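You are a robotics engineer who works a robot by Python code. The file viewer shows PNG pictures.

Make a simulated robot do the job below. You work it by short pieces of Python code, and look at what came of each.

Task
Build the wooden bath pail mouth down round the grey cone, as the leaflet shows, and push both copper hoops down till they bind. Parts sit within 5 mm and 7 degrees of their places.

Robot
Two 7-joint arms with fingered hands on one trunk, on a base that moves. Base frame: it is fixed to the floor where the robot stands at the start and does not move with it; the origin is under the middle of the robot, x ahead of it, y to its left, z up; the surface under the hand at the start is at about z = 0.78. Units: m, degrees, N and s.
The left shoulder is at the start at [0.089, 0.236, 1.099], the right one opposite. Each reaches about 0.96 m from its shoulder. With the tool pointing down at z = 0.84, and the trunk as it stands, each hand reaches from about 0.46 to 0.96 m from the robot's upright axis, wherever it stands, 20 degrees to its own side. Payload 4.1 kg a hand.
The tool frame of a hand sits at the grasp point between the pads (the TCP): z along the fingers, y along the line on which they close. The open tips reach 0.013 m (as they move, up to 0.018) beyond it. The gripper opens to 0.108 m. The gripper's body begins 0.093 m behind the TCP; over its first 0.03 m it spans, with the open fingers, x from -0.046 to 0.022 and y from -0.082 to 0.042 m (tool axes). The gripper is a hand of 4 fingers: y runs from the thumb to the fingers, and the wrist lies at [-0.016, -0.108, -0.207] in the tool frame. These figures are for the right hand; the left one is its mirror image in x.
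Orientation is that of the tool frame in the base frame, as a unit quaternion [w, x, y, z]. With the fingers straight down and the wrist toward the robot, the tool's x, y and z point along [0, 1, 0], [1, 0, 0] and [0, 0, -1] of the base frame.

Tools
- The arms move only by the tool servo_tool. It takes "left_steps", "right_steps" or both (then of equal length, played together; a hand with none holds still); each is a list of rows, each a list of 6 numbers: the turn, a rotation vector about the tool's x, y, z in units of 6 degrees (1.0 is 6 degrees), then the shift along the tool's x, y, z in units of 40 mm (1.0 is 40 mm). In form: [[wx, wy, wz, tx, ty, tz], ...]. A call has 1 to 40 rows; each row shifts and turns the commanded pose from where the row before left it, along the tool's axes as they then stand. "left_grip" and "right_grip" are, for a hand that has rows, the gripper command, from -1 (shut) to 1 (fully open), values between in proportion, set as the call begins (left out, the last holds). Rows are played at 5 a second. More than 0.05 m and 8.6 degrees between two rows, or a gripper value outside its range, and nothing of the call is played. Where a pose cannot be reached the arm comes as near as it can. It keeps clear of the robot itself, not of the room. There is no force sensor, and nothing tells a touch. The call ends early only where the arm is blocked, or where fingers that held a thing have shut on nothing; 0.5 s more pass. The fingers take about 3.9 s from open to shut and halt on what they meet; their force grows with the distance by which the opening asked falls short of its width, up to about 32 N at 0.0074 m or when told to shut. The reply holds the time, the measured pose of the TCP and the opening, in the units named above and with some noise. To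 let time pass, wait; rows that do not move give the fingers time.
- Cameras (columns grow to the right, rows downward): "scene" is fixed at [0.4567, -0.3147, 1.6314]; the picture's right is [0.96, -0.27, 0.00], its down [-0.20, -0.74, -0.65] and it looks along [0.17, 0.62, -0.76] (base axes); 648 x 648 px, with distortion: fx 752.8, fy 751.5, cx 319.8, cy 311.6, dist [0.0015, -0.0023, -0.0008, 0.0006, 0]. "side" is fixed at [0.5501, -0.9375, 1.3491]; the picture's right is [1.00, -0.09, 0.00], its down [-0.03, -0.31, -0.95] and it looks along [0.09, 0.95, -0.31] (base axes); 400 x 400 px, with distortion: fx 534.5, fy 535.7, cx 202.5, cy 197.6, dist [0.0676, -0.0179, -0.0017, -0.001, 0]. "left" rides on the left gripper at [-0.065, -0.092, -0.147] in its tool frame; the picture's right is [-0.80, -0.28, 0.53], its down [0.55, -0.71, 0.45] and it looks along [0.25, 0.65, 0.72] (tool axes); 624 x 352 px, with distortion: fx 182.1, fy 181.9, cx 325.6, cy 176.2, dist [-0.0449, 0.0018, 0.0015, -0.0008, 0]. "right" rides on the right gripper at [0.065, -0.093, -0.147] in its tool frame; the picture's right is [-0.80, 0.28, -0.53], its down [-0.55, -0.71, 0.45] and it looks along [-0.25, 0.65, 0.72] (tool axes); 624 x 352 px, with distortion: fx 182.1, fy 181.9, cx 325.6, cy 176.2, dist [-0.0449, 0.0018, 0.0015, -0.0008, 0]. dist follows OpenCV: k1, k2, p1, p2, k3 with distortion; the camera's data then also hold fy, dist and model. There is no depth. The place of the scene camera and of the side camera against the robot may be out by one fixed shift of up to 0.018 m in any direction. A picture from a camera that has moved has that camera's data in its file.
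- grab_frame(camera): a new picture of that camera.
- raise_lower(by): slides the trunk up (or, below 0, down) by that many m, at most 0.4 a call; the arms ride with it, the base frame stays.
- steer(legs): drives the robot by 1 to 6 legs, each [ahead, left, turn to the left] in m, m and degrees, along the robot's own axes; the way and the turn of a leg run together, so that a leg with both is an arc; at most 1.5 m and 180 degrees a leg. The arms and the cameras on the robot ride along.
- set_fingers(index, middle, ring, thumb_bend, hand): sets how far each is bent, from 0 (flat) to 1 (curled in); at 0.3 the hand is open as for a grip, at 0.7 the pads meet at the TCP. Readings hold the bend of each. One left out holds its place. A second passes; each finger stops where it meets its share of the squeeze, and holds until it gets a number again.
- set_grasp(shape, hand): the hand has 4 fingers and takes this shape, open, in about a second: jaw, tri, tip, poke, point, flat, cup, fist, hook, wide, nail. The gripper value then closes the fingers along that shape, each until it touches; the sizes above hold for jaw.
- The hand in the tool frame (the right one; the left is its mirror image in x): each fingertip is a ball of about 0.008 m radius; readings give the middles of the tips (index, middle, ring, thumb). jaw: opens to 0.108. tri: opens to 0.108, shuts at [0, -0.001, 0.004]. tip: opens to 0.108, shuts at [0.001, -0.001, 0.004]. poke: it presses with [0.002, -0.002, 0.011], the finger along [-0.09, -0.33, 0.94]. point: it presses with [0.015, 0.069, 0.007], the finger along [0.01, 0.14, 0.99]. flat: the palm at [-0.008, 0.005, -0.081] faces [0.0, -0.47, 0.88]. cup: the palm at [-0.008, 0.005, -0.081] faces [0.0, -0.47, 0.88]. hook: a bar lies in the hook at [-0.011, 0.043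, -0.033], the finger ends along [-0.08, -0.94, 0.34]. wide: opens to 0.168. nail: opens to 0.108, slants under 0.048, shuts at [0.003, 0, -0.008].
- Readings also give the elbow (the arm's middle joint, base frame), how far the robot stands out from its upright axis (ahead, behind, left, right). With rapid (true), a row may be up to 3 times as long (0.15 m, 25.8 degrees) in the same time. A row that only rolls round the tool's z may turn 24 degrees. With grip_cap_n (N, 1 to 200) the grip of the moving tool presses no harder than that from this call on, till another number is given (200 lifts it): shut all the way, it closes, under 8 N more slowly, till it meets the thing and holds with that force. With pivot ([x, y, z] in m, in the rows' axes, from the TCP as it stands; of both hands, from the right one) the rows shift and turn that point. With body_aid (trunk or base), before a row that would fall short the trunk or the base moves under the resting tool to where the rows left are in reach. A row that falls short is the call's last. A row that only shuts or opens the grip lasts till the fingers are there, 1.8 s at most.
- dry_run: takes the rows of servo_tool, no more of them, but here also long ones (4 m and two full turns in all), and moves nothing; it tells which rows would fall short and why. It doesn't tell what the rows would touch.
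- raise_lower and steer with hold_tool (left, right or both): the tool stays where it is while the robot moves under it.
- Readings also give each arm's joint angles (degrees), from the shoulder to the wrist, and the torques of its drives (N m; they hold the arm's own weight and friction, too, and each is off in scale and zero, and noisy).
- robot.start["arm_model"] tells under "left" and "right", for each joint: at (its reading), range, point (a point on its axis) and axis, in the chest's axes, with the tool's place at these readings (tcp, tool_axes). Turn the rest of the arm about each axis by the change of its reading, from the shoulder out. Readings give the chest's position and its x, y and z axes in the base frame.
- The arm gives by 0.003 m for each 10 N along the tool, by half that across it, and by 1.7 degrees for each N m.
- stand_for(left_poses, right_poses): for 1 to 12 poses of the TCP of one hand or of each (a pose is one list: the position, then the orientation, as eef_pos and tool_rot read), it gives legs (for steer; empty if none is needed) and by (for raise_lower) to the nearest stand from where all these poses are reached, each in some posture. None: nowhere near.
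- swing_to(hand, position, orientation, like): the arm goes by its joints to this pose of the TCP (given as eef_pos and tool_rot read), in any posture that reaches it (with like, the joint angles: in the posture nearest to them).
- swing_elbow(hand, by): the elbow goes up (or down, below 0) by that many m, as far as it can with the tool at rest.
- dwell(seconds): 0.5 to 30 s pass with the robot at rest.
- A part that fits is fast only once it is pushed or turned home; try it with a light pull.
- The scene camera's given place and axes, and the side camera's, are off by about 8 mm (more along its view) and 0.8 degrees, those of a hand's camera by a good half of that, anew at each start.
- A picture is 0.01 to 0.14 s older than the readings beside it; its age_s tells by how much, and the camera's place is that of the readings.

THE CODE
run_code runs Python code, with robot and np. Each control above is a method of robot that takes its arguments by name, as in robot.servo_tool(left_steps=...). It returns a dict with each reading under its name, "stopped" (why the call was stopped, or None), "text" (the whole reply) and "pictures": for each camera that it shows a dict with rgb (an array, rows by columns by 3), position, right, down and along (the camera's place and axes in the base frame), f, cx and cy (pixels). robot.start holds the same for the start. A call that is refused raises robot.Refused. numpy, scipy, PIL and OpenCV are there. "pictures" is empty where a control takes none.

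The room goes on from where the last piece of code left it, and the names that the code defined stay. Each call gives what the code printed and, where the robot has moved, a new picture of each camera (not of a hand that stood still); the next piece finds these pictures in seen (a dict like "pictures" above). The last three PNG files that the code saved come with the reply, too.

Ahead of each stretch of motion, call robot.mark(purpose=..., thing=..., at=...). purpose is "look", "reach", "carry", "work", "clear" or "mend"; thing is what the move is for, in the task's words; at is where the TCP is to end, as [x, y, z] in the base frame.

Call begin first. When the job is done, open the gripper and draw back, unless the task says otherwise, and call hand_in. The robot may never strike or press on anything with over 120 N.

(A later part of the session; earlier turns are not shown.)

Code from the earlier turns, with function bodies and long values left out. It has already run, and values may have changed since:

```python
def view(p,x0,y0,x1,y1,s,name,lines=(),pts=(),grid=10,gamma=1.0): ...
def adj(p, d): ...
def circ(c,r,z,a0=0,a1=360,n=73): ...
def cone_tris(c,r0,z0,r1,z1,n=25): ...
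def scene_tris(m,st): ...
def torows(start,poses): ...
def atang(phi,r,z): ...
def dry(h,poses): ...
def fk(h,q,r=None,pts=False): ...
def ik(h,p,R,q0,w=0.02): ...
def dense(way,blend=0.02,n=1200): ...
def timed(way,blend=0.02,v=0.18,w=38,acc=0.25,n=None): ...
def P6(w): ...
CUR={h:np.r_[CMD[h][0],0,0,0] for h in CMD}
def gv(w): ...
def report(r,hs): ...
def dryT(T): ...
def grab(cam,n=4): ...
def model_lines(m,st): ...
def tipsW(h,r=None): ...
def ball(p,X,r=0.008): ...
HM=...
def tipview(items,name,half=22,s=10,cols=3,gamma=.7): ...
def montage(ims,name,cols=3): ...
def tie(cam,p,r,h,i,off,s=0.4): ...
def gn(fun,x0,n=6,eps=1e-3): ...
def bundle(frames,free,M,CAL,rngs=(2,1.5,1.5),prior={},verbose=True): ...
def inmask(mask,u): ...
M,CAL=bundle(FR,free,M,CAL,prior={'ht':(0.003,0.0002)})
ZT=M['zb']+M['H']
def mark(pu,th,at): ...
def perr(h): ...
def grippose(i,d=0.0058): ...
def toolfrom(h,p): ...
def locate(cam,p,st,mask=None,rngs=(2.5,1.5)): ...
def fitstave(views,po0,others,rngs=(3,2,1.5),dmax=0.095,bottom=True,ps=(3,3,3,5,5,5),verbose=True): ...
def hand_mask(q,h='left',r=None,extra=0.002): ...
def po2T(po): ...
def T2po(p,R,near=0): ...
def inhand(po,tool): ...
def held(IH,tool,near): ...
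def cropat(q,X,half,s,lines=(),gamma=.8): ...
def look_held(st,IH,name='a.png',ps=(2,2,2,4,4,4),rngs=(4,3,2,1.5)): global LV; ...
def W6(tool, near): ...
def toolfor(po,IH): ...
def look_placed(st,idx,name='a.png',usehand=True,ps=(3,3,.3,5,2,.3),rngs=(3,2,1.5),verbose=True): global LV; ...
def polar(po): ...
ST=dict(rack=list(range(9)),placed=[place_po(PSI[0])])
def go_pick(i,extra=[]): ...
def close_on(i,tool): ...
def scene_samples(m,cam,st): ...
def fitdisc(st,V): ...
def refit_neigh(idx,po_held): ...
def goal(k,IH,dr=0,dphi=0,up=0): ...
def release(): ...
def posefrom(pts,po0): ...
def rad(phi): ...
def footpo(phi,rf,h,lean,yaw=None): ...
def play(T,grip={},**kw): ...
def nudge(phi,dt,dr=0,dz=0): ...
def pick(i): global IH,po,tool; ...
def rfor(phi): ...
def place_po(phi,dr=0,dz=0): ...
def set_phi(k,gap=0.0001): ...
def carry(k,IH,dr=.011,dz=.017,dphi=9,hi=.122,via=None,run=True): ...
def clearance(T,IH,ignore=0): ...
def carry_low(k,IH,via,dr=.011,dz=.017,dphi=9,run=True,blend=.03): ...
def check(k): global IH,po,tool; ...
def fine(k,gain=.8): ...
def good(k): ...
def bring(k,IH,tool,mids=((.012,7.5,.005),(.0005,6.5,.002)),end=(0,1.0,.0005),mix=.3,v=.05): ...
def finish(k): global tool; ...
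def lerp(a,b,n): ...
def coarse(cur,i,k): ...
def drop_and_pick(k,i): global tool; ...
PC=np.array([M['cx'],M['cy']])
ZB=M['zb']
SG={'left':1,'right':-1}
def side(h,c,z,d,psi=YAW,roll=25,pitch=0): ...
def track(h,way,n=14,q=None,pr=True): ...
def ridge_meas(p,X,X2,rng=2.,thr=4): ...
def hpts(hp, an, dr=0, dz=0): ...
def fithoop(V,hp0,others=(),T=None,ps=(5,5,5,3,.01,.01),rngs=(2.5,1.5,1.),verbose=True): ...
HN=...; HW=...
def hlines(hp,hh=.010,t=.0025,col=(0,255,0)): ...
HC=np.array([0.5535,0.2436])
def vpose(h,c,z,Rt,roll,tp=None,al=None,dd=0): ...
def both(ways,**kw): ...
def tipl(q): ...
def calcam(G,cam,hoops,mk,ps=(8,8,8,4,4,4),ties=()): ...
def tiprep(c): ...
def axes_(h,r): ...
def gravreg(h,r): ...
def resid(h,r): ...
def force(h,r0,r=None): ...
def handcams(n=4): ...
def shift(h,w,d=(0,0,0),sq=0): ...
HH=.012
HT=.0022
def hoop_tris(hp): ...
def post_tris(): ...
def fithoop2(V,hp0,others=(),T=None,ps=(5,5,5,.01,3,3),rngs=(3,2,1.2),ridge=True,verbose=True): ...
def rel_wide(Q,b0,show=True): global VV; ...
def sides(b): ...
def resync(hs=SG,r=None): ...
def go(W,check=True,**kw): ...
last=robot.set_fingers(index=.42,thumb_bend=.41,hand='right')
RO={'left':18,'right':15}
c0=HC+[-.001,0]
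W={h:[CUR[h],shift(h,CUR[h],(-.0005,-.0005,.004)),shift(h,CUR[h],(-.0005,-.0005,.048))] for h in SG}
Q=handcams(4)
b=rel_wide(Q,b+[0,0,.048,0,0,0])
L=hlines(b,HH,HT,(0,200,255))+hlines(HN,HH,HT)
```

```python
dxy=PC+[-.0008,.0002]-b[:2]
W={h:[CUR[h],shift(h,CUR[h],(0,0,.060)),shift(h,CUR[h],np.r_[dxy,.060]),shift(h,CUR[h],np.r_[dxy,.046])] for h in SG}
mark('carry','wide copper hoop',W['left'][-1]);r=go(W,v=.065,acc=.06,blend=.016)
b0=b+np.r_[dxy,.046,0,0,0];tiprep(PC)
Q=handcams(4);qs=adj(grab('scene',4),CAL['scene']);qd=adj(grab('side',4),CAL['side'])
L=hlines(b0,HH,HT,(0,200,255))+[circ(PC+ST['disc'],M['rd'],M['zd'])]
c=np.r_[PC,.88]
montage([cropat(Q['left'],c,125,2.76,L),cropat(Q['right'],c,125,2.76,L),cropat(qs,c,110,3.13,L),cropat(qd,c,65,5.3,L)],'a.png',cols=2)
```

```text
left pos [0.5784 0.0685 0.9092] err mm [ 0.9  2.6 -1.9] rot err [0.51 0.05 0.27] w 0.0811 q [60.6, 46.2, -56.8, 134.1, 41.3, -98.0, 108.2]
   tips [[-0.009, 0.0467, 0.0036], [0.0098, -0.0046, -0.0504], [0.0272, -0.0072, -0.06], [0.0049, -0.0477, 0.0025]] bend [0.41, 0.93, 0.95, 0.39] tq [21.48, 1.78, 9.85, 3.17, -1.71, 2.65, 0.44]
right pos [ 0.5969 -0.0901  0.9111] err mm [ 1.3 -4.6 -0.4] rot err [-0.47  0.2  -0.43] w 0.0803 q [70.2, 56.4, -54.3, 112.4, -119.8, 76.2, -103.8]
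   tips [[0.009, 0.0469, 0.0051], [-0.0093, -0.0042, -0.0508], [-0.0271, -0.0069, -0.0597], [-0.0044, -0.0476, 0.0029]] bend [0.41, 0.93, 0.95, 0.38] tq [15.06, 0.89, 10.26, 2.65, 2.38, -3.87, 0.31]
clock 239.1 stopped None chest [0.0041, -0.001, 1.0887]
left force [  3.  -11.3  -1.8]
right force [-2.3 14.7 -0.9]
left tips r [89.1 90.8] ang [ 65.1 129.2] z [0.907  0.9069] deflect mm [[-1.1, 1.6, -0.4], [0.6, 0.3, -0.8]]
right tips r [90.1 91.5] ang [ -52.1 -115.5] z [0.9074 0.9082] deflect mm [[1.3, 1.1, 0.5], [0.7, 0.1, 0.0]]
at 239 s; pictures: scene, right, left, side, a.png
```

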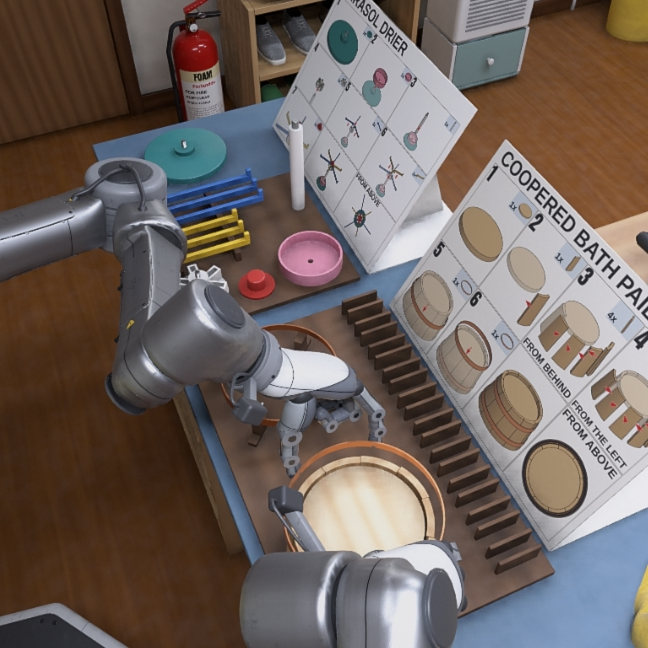

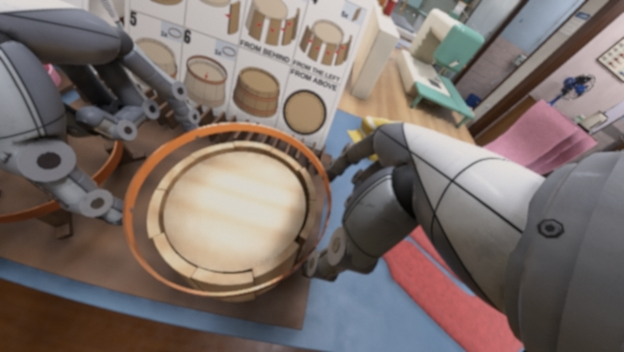

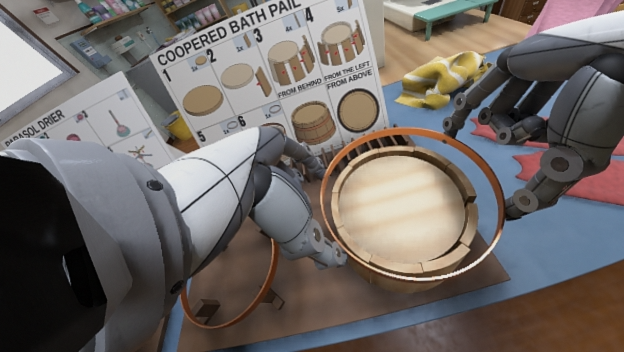

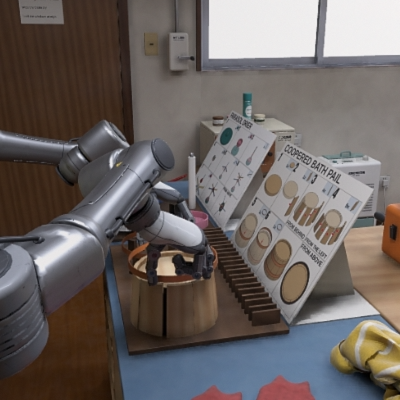

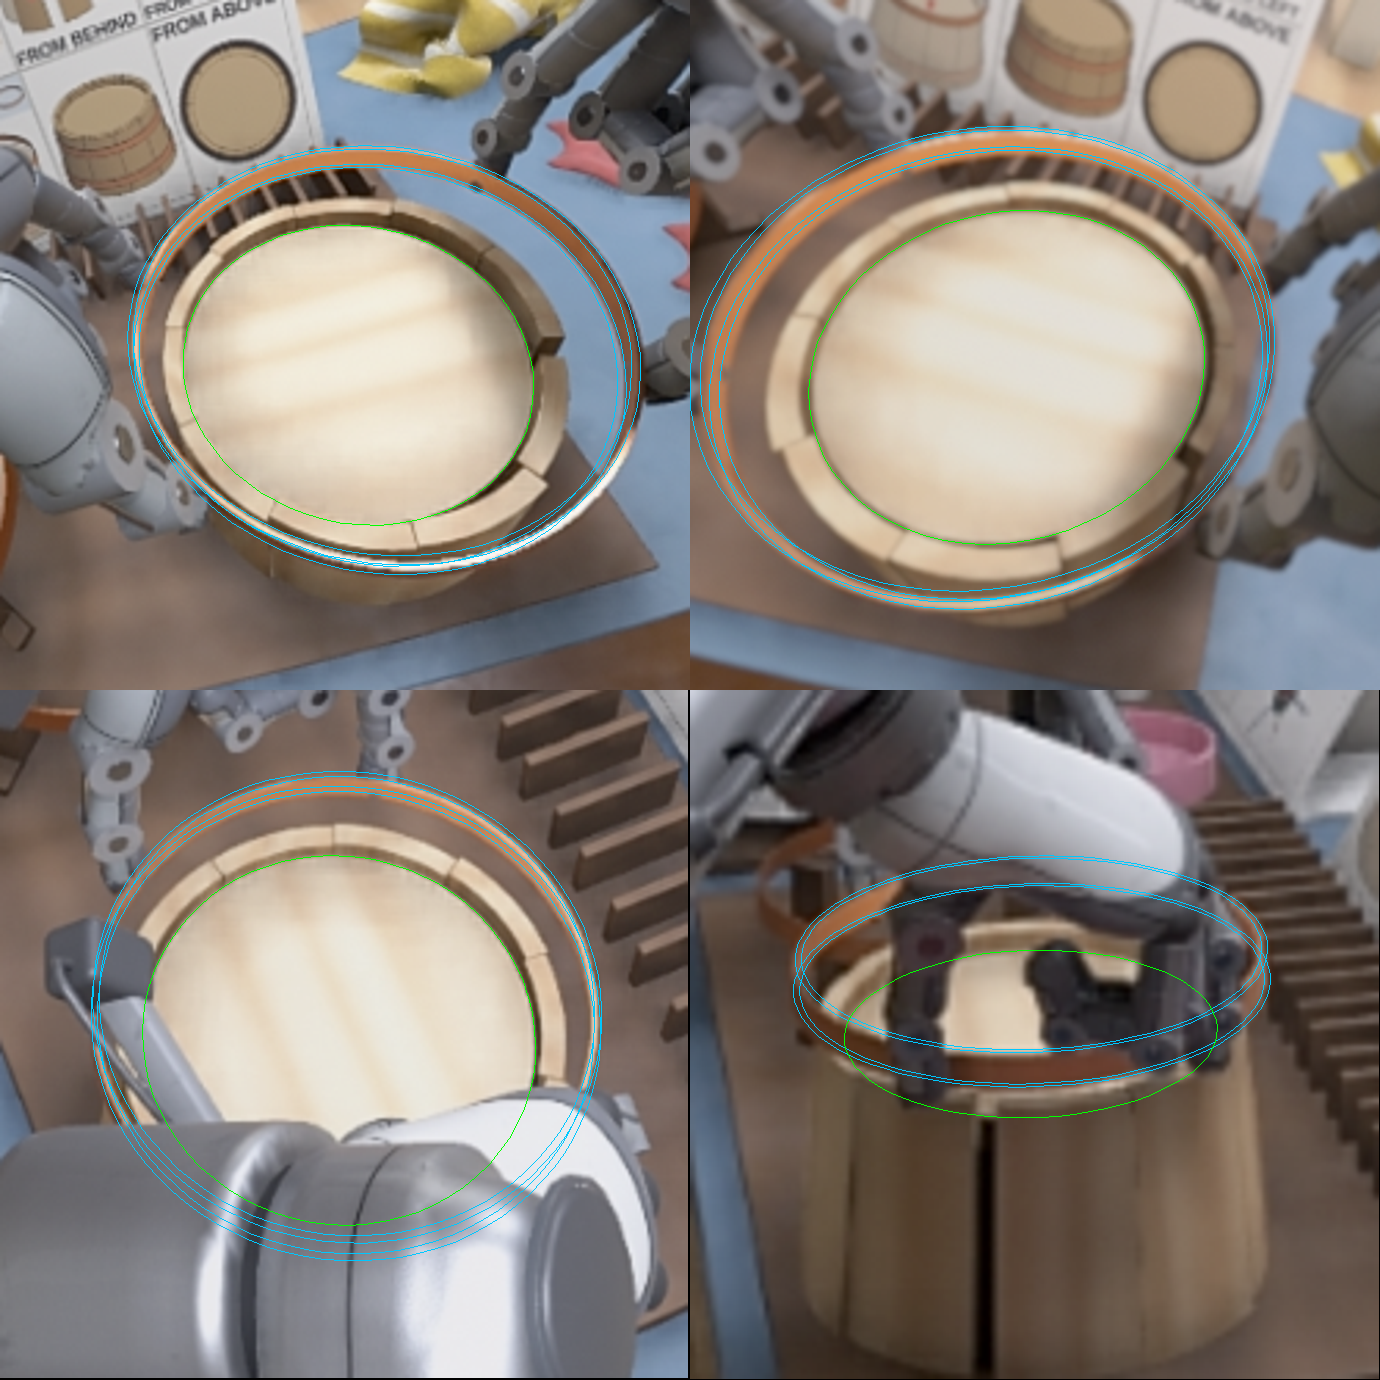

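```python
def pail_tris(): return cone_tris(PC,.0825,ZB,.0735,ZT)
def look_pail(b0,others=(),name='a.png',staves=True,ps=(4,4,6,.01,2,2),rngs=(3.5,2,1.2)):
    global VV
    qs=adj(grab('scene',4),CAL['scene']);qd=adj(grab('side',4),CAL['side'])
    V=[(q,np.maximum(hand_mask(q,'left'),hand_mask(q,'right'))) for q in(qs,qd)]
    st=dict(ST,hoops=(),cone=False)
    for h in SG:
        G=grab(h,4);q=adj(G,CAL[h]);o='right' if h=='left' else 'left';V.append((q,HM[h]))
    b=fithoop2(V,b0,others,T=pail_tris(),ps=ps,rngs=rngs)
    print('hoop centre off',((b[:2]-PC)*1e3).round(1),'mid height mm',round((b[2]-.0005-HH/2-ZB)*1e3,1),'tilt',np.degrees(b[4:]).round(1))
    if staves:
        for i in range(10):
            o=dict(ST,placed=[p for j,p in enumerate(ST['placed']) if j!=i]);p0=ST['placed'][i].copy();p0[2]=ZT
            ST['placed'][i]=fitstave(V,p0,np.concatenate([scene_tris(M,o),hoop_tris(b)]),rngs=(2.5,1.5),ps=(2,2,1,3,1.5,.5),verbose=False);print(i,polar(ST['placed'][i]))
    c=np.r_[PC,.86];L=hlines(b,HH,HT,(0,200,255))[::2];VV=V
    montage([cropat(V[2][0],c,150,2.3,L),cropat(V[3][0],c,150,2.3,L),cropat(qs,c,110,3.13,L),cropat(qd,c,62,5.56,L)],name,cols=2)
    return b
b=look_pail(b0,staves=False)
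dxy=PC+[-.0006,.0002]-b[:2];assert np.linalg.norm(dxy)<.003
dz=.842-b[2]
W={h:[CUR[h],shift(h,CUR[h],np.r_[dxy,-.008]),shift(h,CUR[h],np.r_[dxy,dz])] for h in SG}
R0=last
mark('carry','wide copper hoop',W['left'][-1]);r=go(W,v=.03,acc=.025,blend=.003)
b=look_pail(b+np.r_[dxy,dz,0,0,0]);tiprep(b[:2])
```

```text
hoop d [-1.06 -1.57 -0.89 -0.    0.56 -0.41] sd [0.07 0.11 0.1  0.01 0.1  0.11] n [59, 59, 55, 60, 124, 134, 82, 133] med 0.3 [ 0.5867 -0.0114  0.9146  0.0832] tilt [ 0.56 -0.81]
hoop centre off [-1.9 -1.4] mid height mm 117.1 tilt [ 0.6 -0.8]
left pos [0.5797 0.07   0.8377] err mm [ 0.9  2.5 -0.8] rot err [ 0.62 -0.13  0.63] w 0.0805 q [54.0, 45.0, -63.1, 131.0, 30.6, -92.4, 108.0]
   tips [[-0.009, 0.0464, 0.0059], [0.0098, -0.0046, -0.0504], [0.0272, -0.0072, -0.06], [0.006, -0.0486, 0.0026]] bend [0.42, 0.93, 0.95, 0.39] tq [21.43, -0.51, 9.72, 6.17, -1.42, 3.09, 0.37]
right pos [ 0.5993 -0.0902  0.8369] err mm [ 2.4 -6.3 -1.9] rot err [-0.47  0.2  -0.43] w 0.0803 q [64.3, 54.1, -58.1, 111.7, -127.7, 71.4, -102.2]
   tips [[0.0094, 0.0464, 0.005], [-0.0093, -0.0042, -0.0508], [-0.0271, -0.0069, -0.0597], [-0.0044, -0.0476, 0.0029]] bend [0.41, 0.93, 0.95, 0.38] tq [15.37, 0.75, 10.6, 3.71, 1.9, -4.51, 0.38]
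clock 243.1 stopped None chest [0.0041, -0.0009, 1.0891]
left force [-4.3 -1.2  2.6]
right force [ 1.7  2.3 -0.7]
hoop d [ 0.06  0.82 -0.8  -0.    0.4   0.56] sd [0.1  0.14 0.9  0.01 0.5  0.73] n [20, 0, 1, 36, 49, 35, 27, 20] med 0.17 [ 0.588  -0.009   0.8412  0.0832] tilt [ 0.96 -0.25]
hoop centre off [-0.5  1. ] mid height mm 43.6 tilt [ 1.  -0.2]
0 {'top': (70.5, -84.8), 'foot': (79.4, -84.95), 'yaw,lean,side': (-84.87, 0.26, -0.11), 'dz': -1.3}
1 {'top': (71.4, -48.97), 'foot': (81.7, -49.21), 'yaw,lean,side': (-52.12, -0.54, 0.13), 'dz': -1.6}
2 {'top': (70.9, -12.39), 'foot': (80.0, -12.34), 'yaw,lean,side': (-13.48, 0.15, 0.15), 'dz': -1.2}
3 {'top': (72.1, 22.9), 'foot': (82.3, 22.94), 'yaw,lean,side': (22.45, -0.44, 0.08), 'dz': -0.7}
4 {'top': (73.3, 58.34), 'foot': (83.3, 57.66), 'yaw,lean,side': (54.64, -0.37, -0.2), 'dz': -1.1}
5 {'top': (72.9, 92.73), 'foot': (83.1, 92.45), 'yaw,lean,side': (91.09, -0.47, -0.06), 'dz': -0.8}
6 {'top': (73.8, -233.18), 'foot': (84.2, -233.52), 'yaw,lean,side': (-233.82, -0.58, -0.22), 'dz': -1.5}
7 {'top': (73.4, -197.6), 'foot': (84.2, -197.69), 'yaw,lean,side': (-197.44, -0.79, -0.09), 'dz': -2.4}
8 {'top': (73.4, -161.05), 'foot': (83.2, -160.9), 'yaw,lean,side': (-160.24, -0.26, 0.04), 'dz': -0.8}
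9 {'top': (70.0, -127.23), 'foot': (80.6, -127.04), 'yaw,lean,side': (-124.57, -0.68, -0.13), 'dz': -0.4}
left tips r [89.9 91. ] ang [ 64.2 128.5] z [0.8334 0.8348] deflect mm [[-1.1, 1.3, 1.9], [1.7, -0.6, -0.7]]
right tips r [92.2 91.3] ang [ -51.1 -113.5] z [0.8334 0.834 ] deflect mm [[1.7, 0.6, 0.4], [0.7, 0.1, 0.0]]
at 243 s; pictures: scene, right, left, side, a.png
```

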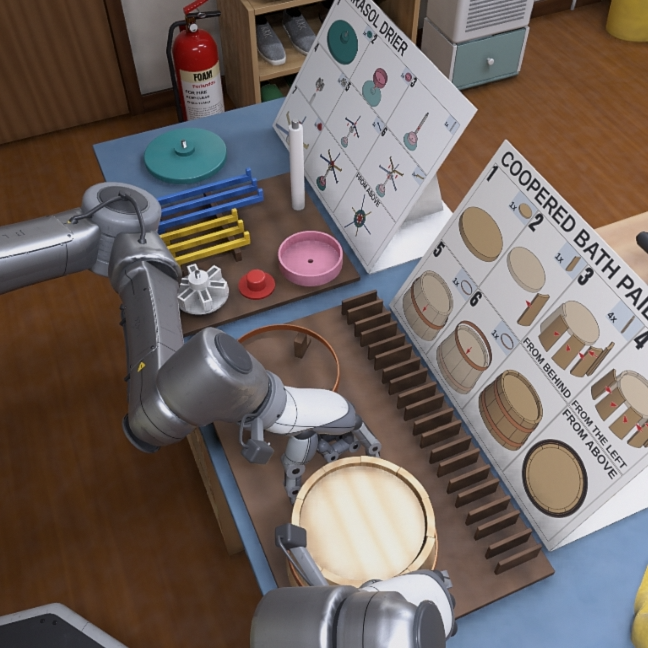

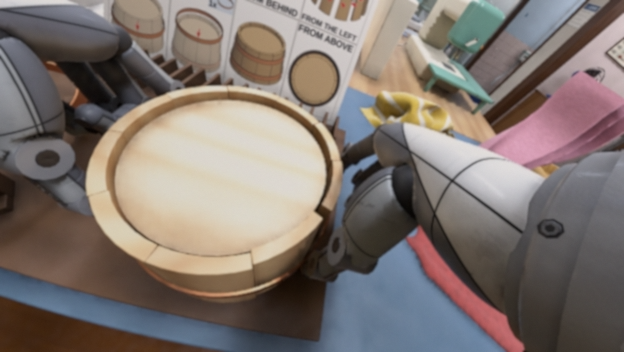

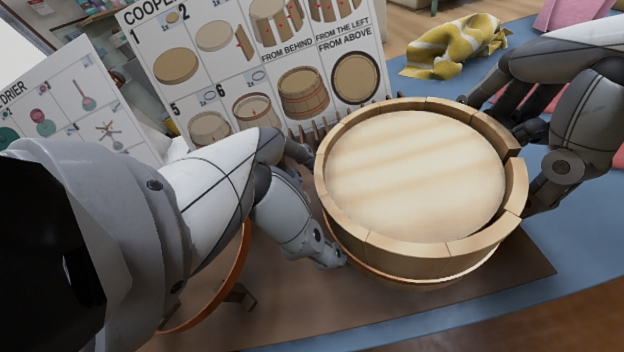

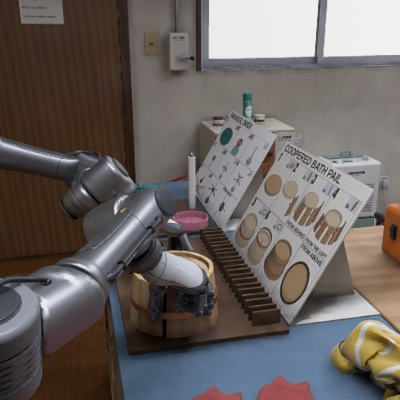

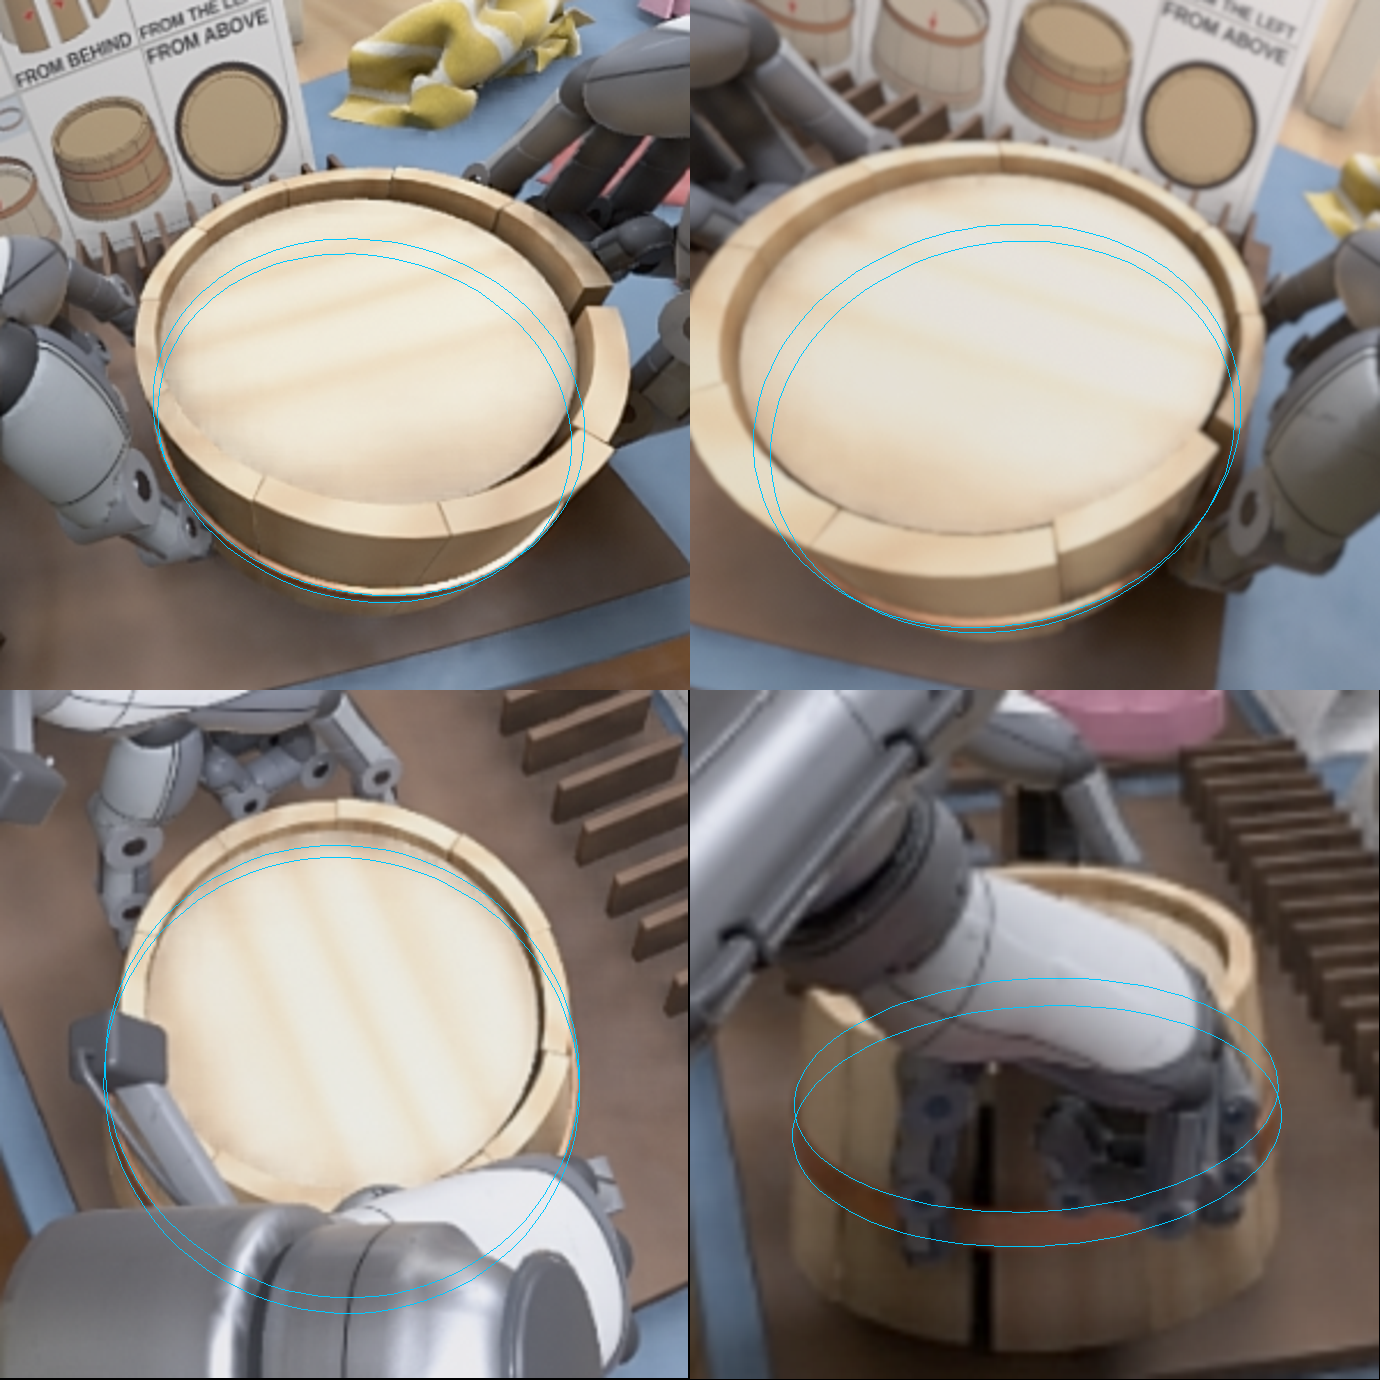

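```python
dxy=np.array([.0003,-.0005]);dz=-.013
W={h:[CUR[h],shift(h,CUR[h],np.r_[dxy,dz])] for h in SG}
mark('work','wide copper hoop',W['left'][-1]);r=go(W,v=.012,acc=.02)
b=look_pail(b+np.r_[dxy,dz,0,0,0],staves=False);tiprep(b[:2]);sides(b)
```

```text
left pos [0.5811 0.0687 0.8239] err mm [ 2.   1.7 -1.6] rot err [ 0.62 -0.13  0.63] w 0.0805 q [52.8, 44.5, -64.0, 130.0, 28.8, -91.5, 107.8]
   tips [[-0.01, 0.0452, 0.0056], [0.0098, -0.0046, -0.0504], [0.0272, -0.0072, -0.06], [0.0049, -0.0484, 0.0027]] bend [0.41, 0.93, 0.95, 0.39] tq [20.83, -1.77, 8.95, 7.47, -1.07, 3.35, 0.29]
right pos [ 0.5966 -0.0879  0.8261] err mm [-0.6 -3.5  0.3] rot err [-0.38  0.2   0.22] w 0.0803 q [63.3, 53.9, -58.7, 111.7, -128.7, 70.3, -102.4]
   tips [[0.0078, 0.05, 0.0033], [-0.0093, -0.0042, -0.0508], [-0.0271, -0.0069, -0.0597], [-0.0047, -0.0456, 0.0019]] bend [0.4, 0.93, 0.95, 0.44] tq [15.0, 2.19, 11.03, 1.92, 1.19, -4.61, 0.69]
clock 245.4 stopped None chest [0.0039, -0.001, 1.0891]
left force [-7.  -2.1  2.6]
right force [ 6.4  3.  -1.9]
hoop d [ 0.36  0.22  3.46  0.    0.81 -0.12] sd [0.12 0.14 0.97 0.01 0.53 0.87] n [19, 0, 1, 33, 48, 31, 23, 19] med 0.21 [ 0.5886 -0.0093  0.8317  0.0832] tilt [ 1.77 -0.37]
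hoop centre off [0.1 0.7] mid height mm 34.1 tilt [ 1.8 -0.4]
left tips r [87.8 88.7] ang [ 63.7 128.7] z [0.8203 0.8212] deflect mm [[-2.1, 0.1, 1.6], [0.6, -0.4, -0.6]]
right tips r [91.5 90.5] ang [ -50.7 -114.7] z [0.8238 0.824 ] deflect mm [[0.1, 4.2, -1.3], [0.4, 2.1, -1.0]]
hoop top at tips L idx,thumb R idx,thumb [0.832  0.8299 0.8334 0.8313]
at 245 s; pictures: scene, right, left, side, a.png
```

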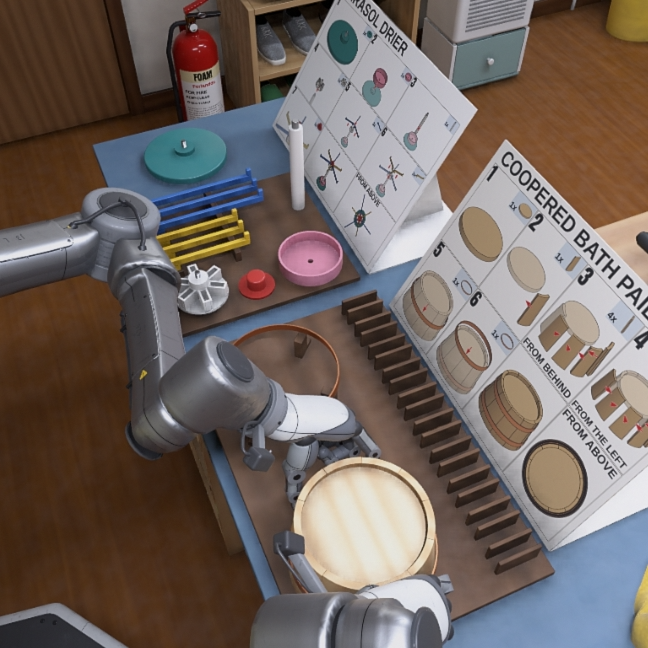

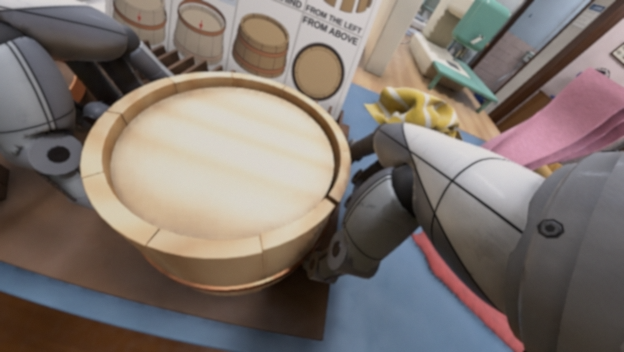

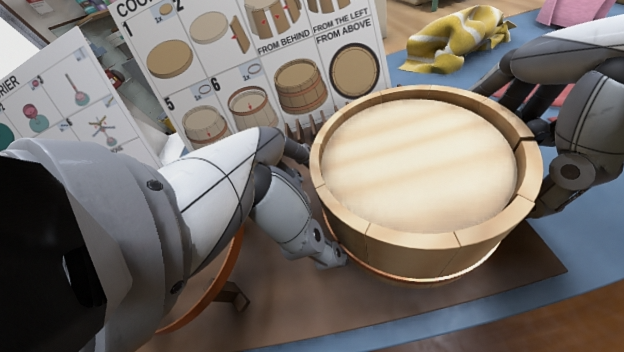

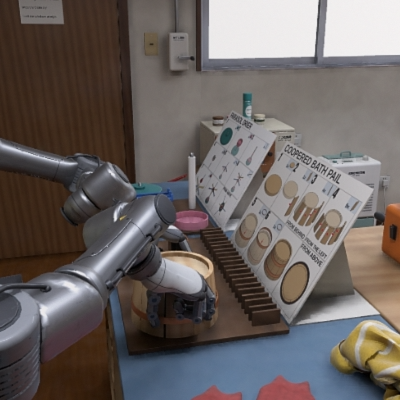

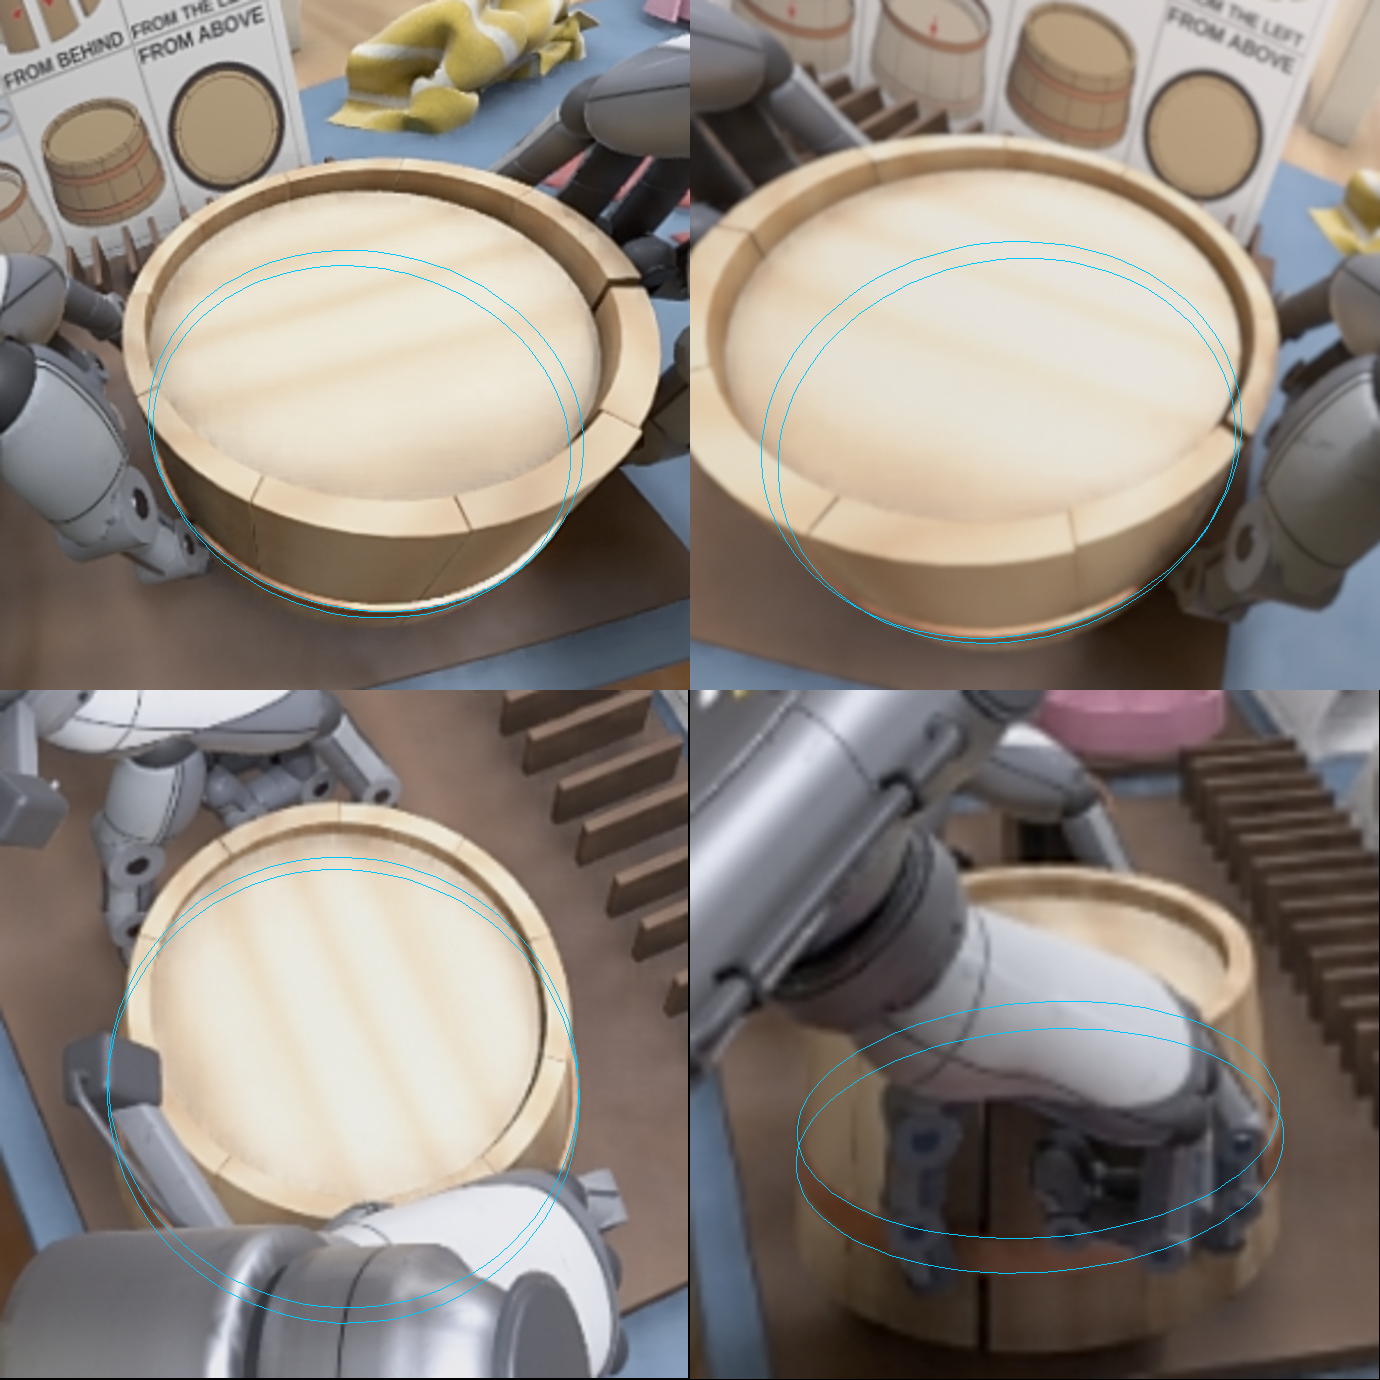

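```python
dxy=np.array([0,-.0002]);dz=-.010
W={h:[CUR[h],shift(h,CUR[h],np.r_[dxy,dz-(.001 if h=='right' else 0)])] for h in SG}
mark('work','wide copper hoop',W['left'][-1]);r=go(W,v=.010,acc=.02)
b=look_pail(b+np.r_[dxy,dz,0,0,0],staves=False);tiprep(b[:2]);sides(b)
```

```text
left pos [0.5785 0.0682 0.815 ] err mm [-0.6  1.4 -0.5] rot err [ 0.53 -0.11  0.3 ] w 0.0808 q [51.8, 44.3, -64.6, 129.6, 27.5, -90.4, 107.4]
   tips [[-0.0097, 0.0468, 0.0057], [0.0098, -0.0046, -0.0504], [0.0272, -0.0072, -0.06], [0.0048, -0.0464, 0.0036]] bend [0.4, 0.93, 0.95, 0.39] tq [21.0, 0.54, 9.35, 6.14, -1.26, 2.86, 0.46]
right pos [ 0.5978 -0.089   0.8132] err mm [ 0.6 -4.4 -1.6] rot err [-0.31  0.02 -0.29] w 0.0803 q [62.2, 53.5, -59.2, 111.5, -130.4, 69.6, -101.6]
   tips [[0.0085, 0.0457, 0.0039], [-0.0093, -0.0042, -0.0508], [-0.0271, -0.0069, -0.0597], [-0.0048, -0.0495, 0.0022]] bend [0.41, 0.93, 0.95, 0.42] tq [13.88, 2.32, 9.16, 5.33, 2.61, -3.41, 0.21]
clock 247.5 stopped None chest [0.0042, -0.0005, 1.0892]
left force [-4.1 -0.2  2.8]
right force [-4.5 -2.3  0.5]
hoop d [-1.05 -0.73 -0.75 -0.    0.66  0.88] sd [0.13 0.15 1.26 0.01 0.76 1.01] n [17, 0, 2, 28, 50, 31, 25, 5] med 0.22 [ 0.5876 -0.0102  0.8209  0.0832] tilt [2.43 0.51]
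hoop centre off [-0.9 -0.2] mid height mm 23.3 tilt [2.4 0.5]
left tips r [88.5 89.1] ang [ 64.  128.1] z [0.8111 0.8115] deflect mm [[-1.8, 1.7, 1.7], [0.5, 1.6, 0.3]]
right tips r [90.  90.9] ang [ -51.5 -115.7] z [0.8108 0.8108] deflect mm [[0.8, -0.1, -0.7], [0.3, -1.8, -0.7]]
hoop top at tips L idx,thumb R idx,thumb [0.8228 0.8198 0.822  0.819 ]
at 247 s; pictures: scene, right, left, side, a.png
```

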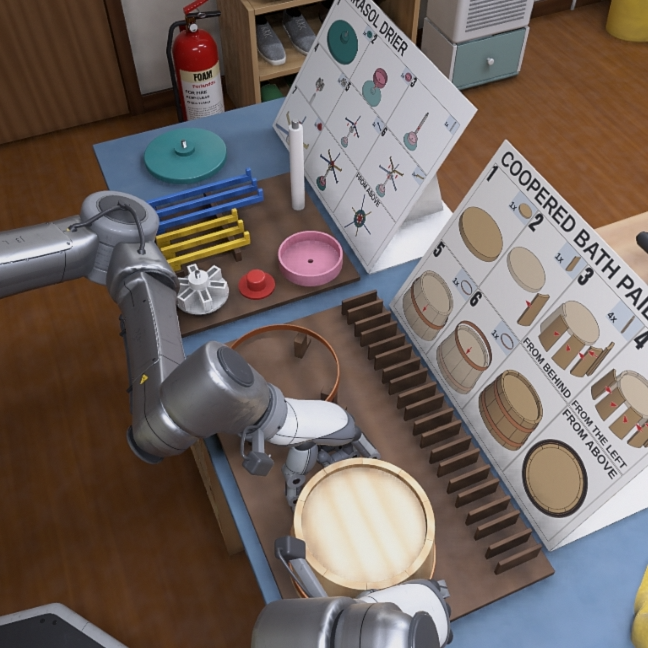

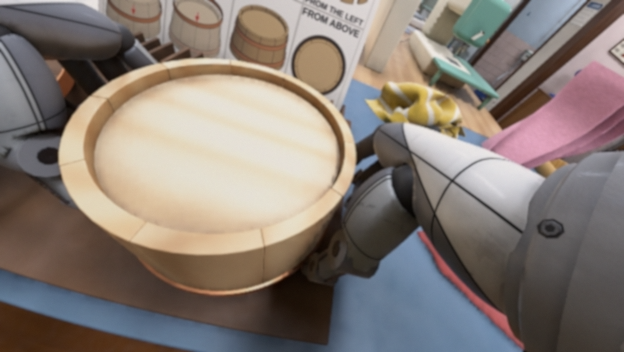

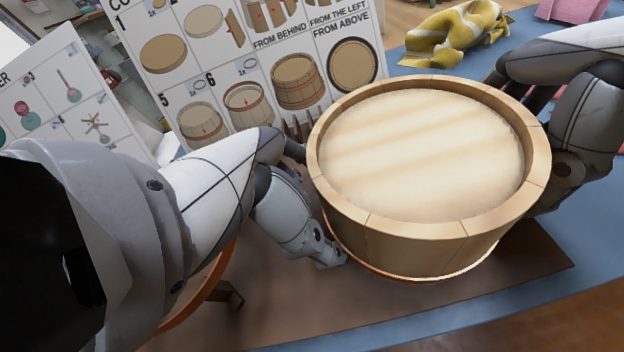

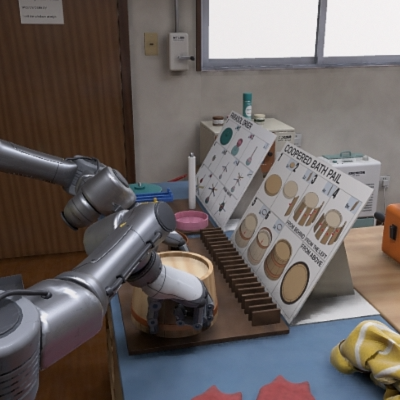

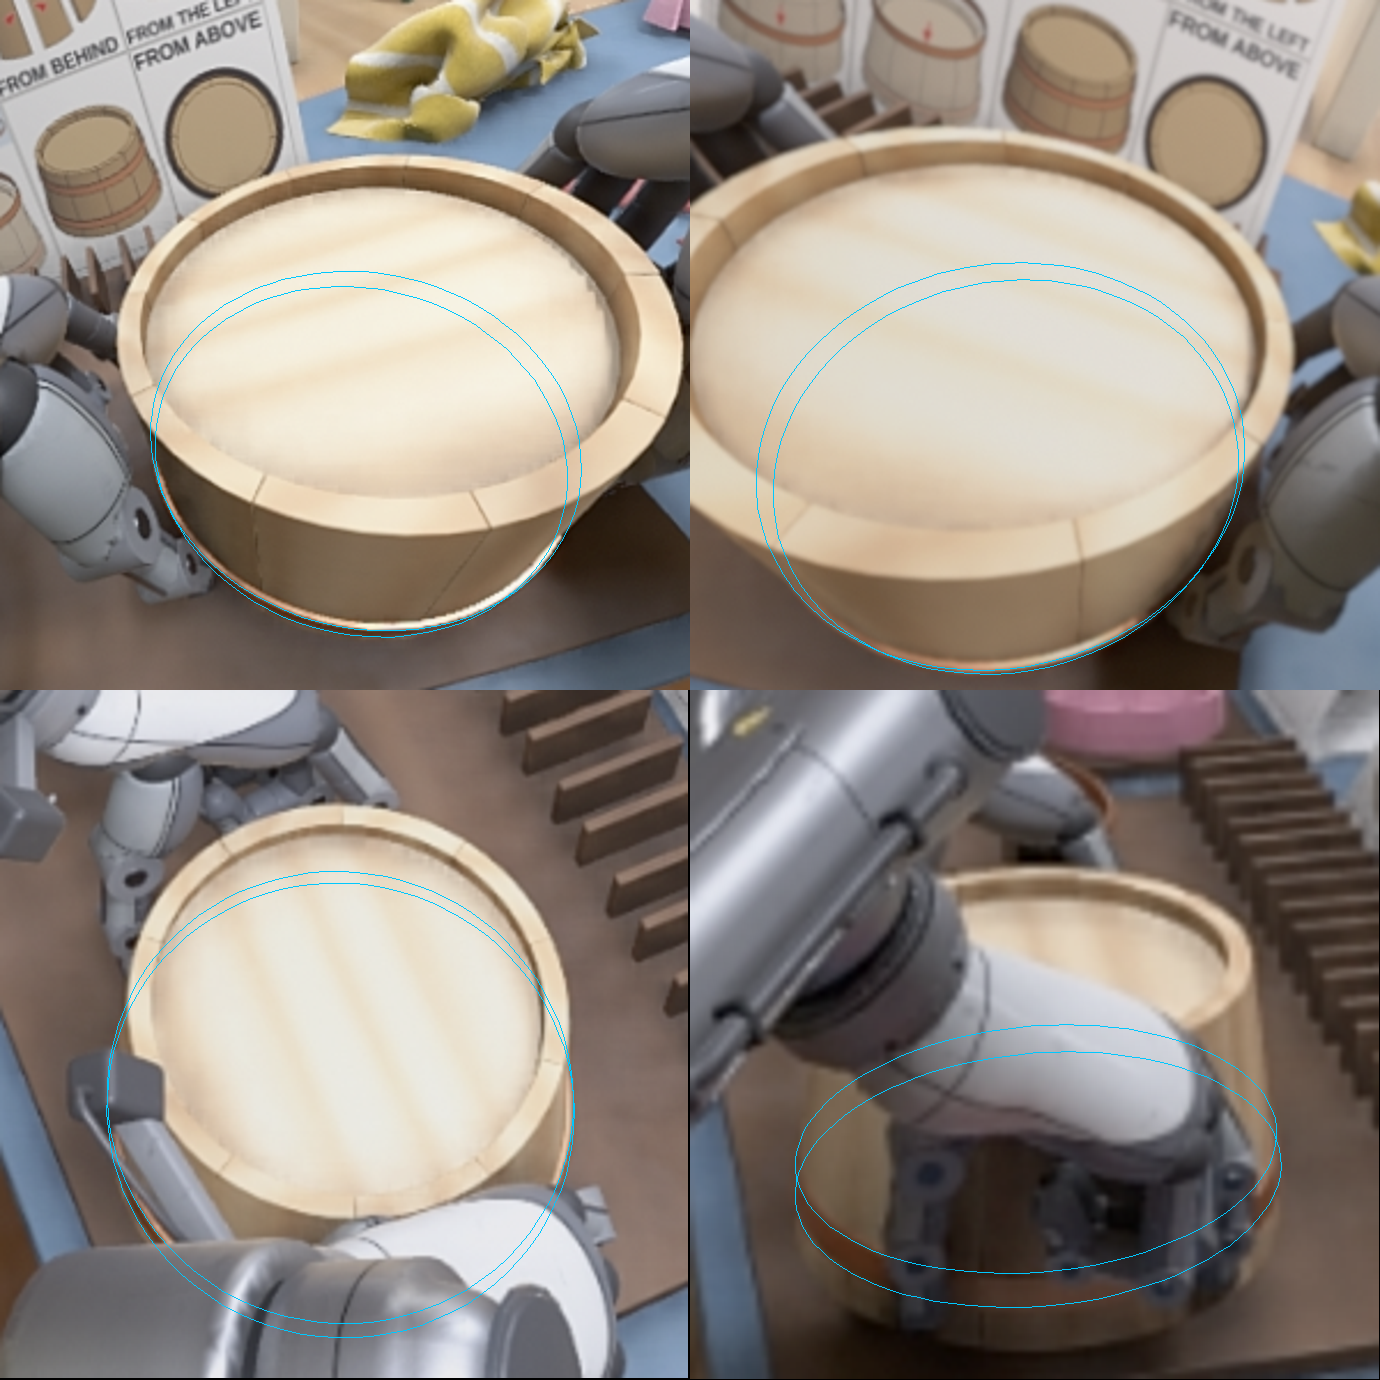

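```python
qd=adj(grab('side',10),CAL['side']);qs=adj(grab('scene',8),CAL['scene'])
def hring(hm,r,c=PC): return np.r_[c,ZB+hm+HH/2,r,0,0]
def outer(hp,a0=-185,a1=5,col=(0,255,0)):
    a=np.arange(a0,a1+1,4.);return [(hpts(hp,a,-HT/2,0),col),(hpts(hp,a,HT/2+HH*.094,-HH),col)]
L=outer(hring(.020,.0832))+[(circ(PC,.084,ZB,-185,5),(255,255,0))]
i1=view(qd,124,280,224,345,13,'/tmp/t.jpg',lines=L,grid=0,gamma=.55);i2=view(qd,124,280,224,345,13,'/tmp/t.jpg',grid=0,gamma=.55)
montage([i1,i2],'a.png',cols=1)
```

```text
at 247 s; pictures: a.png
```

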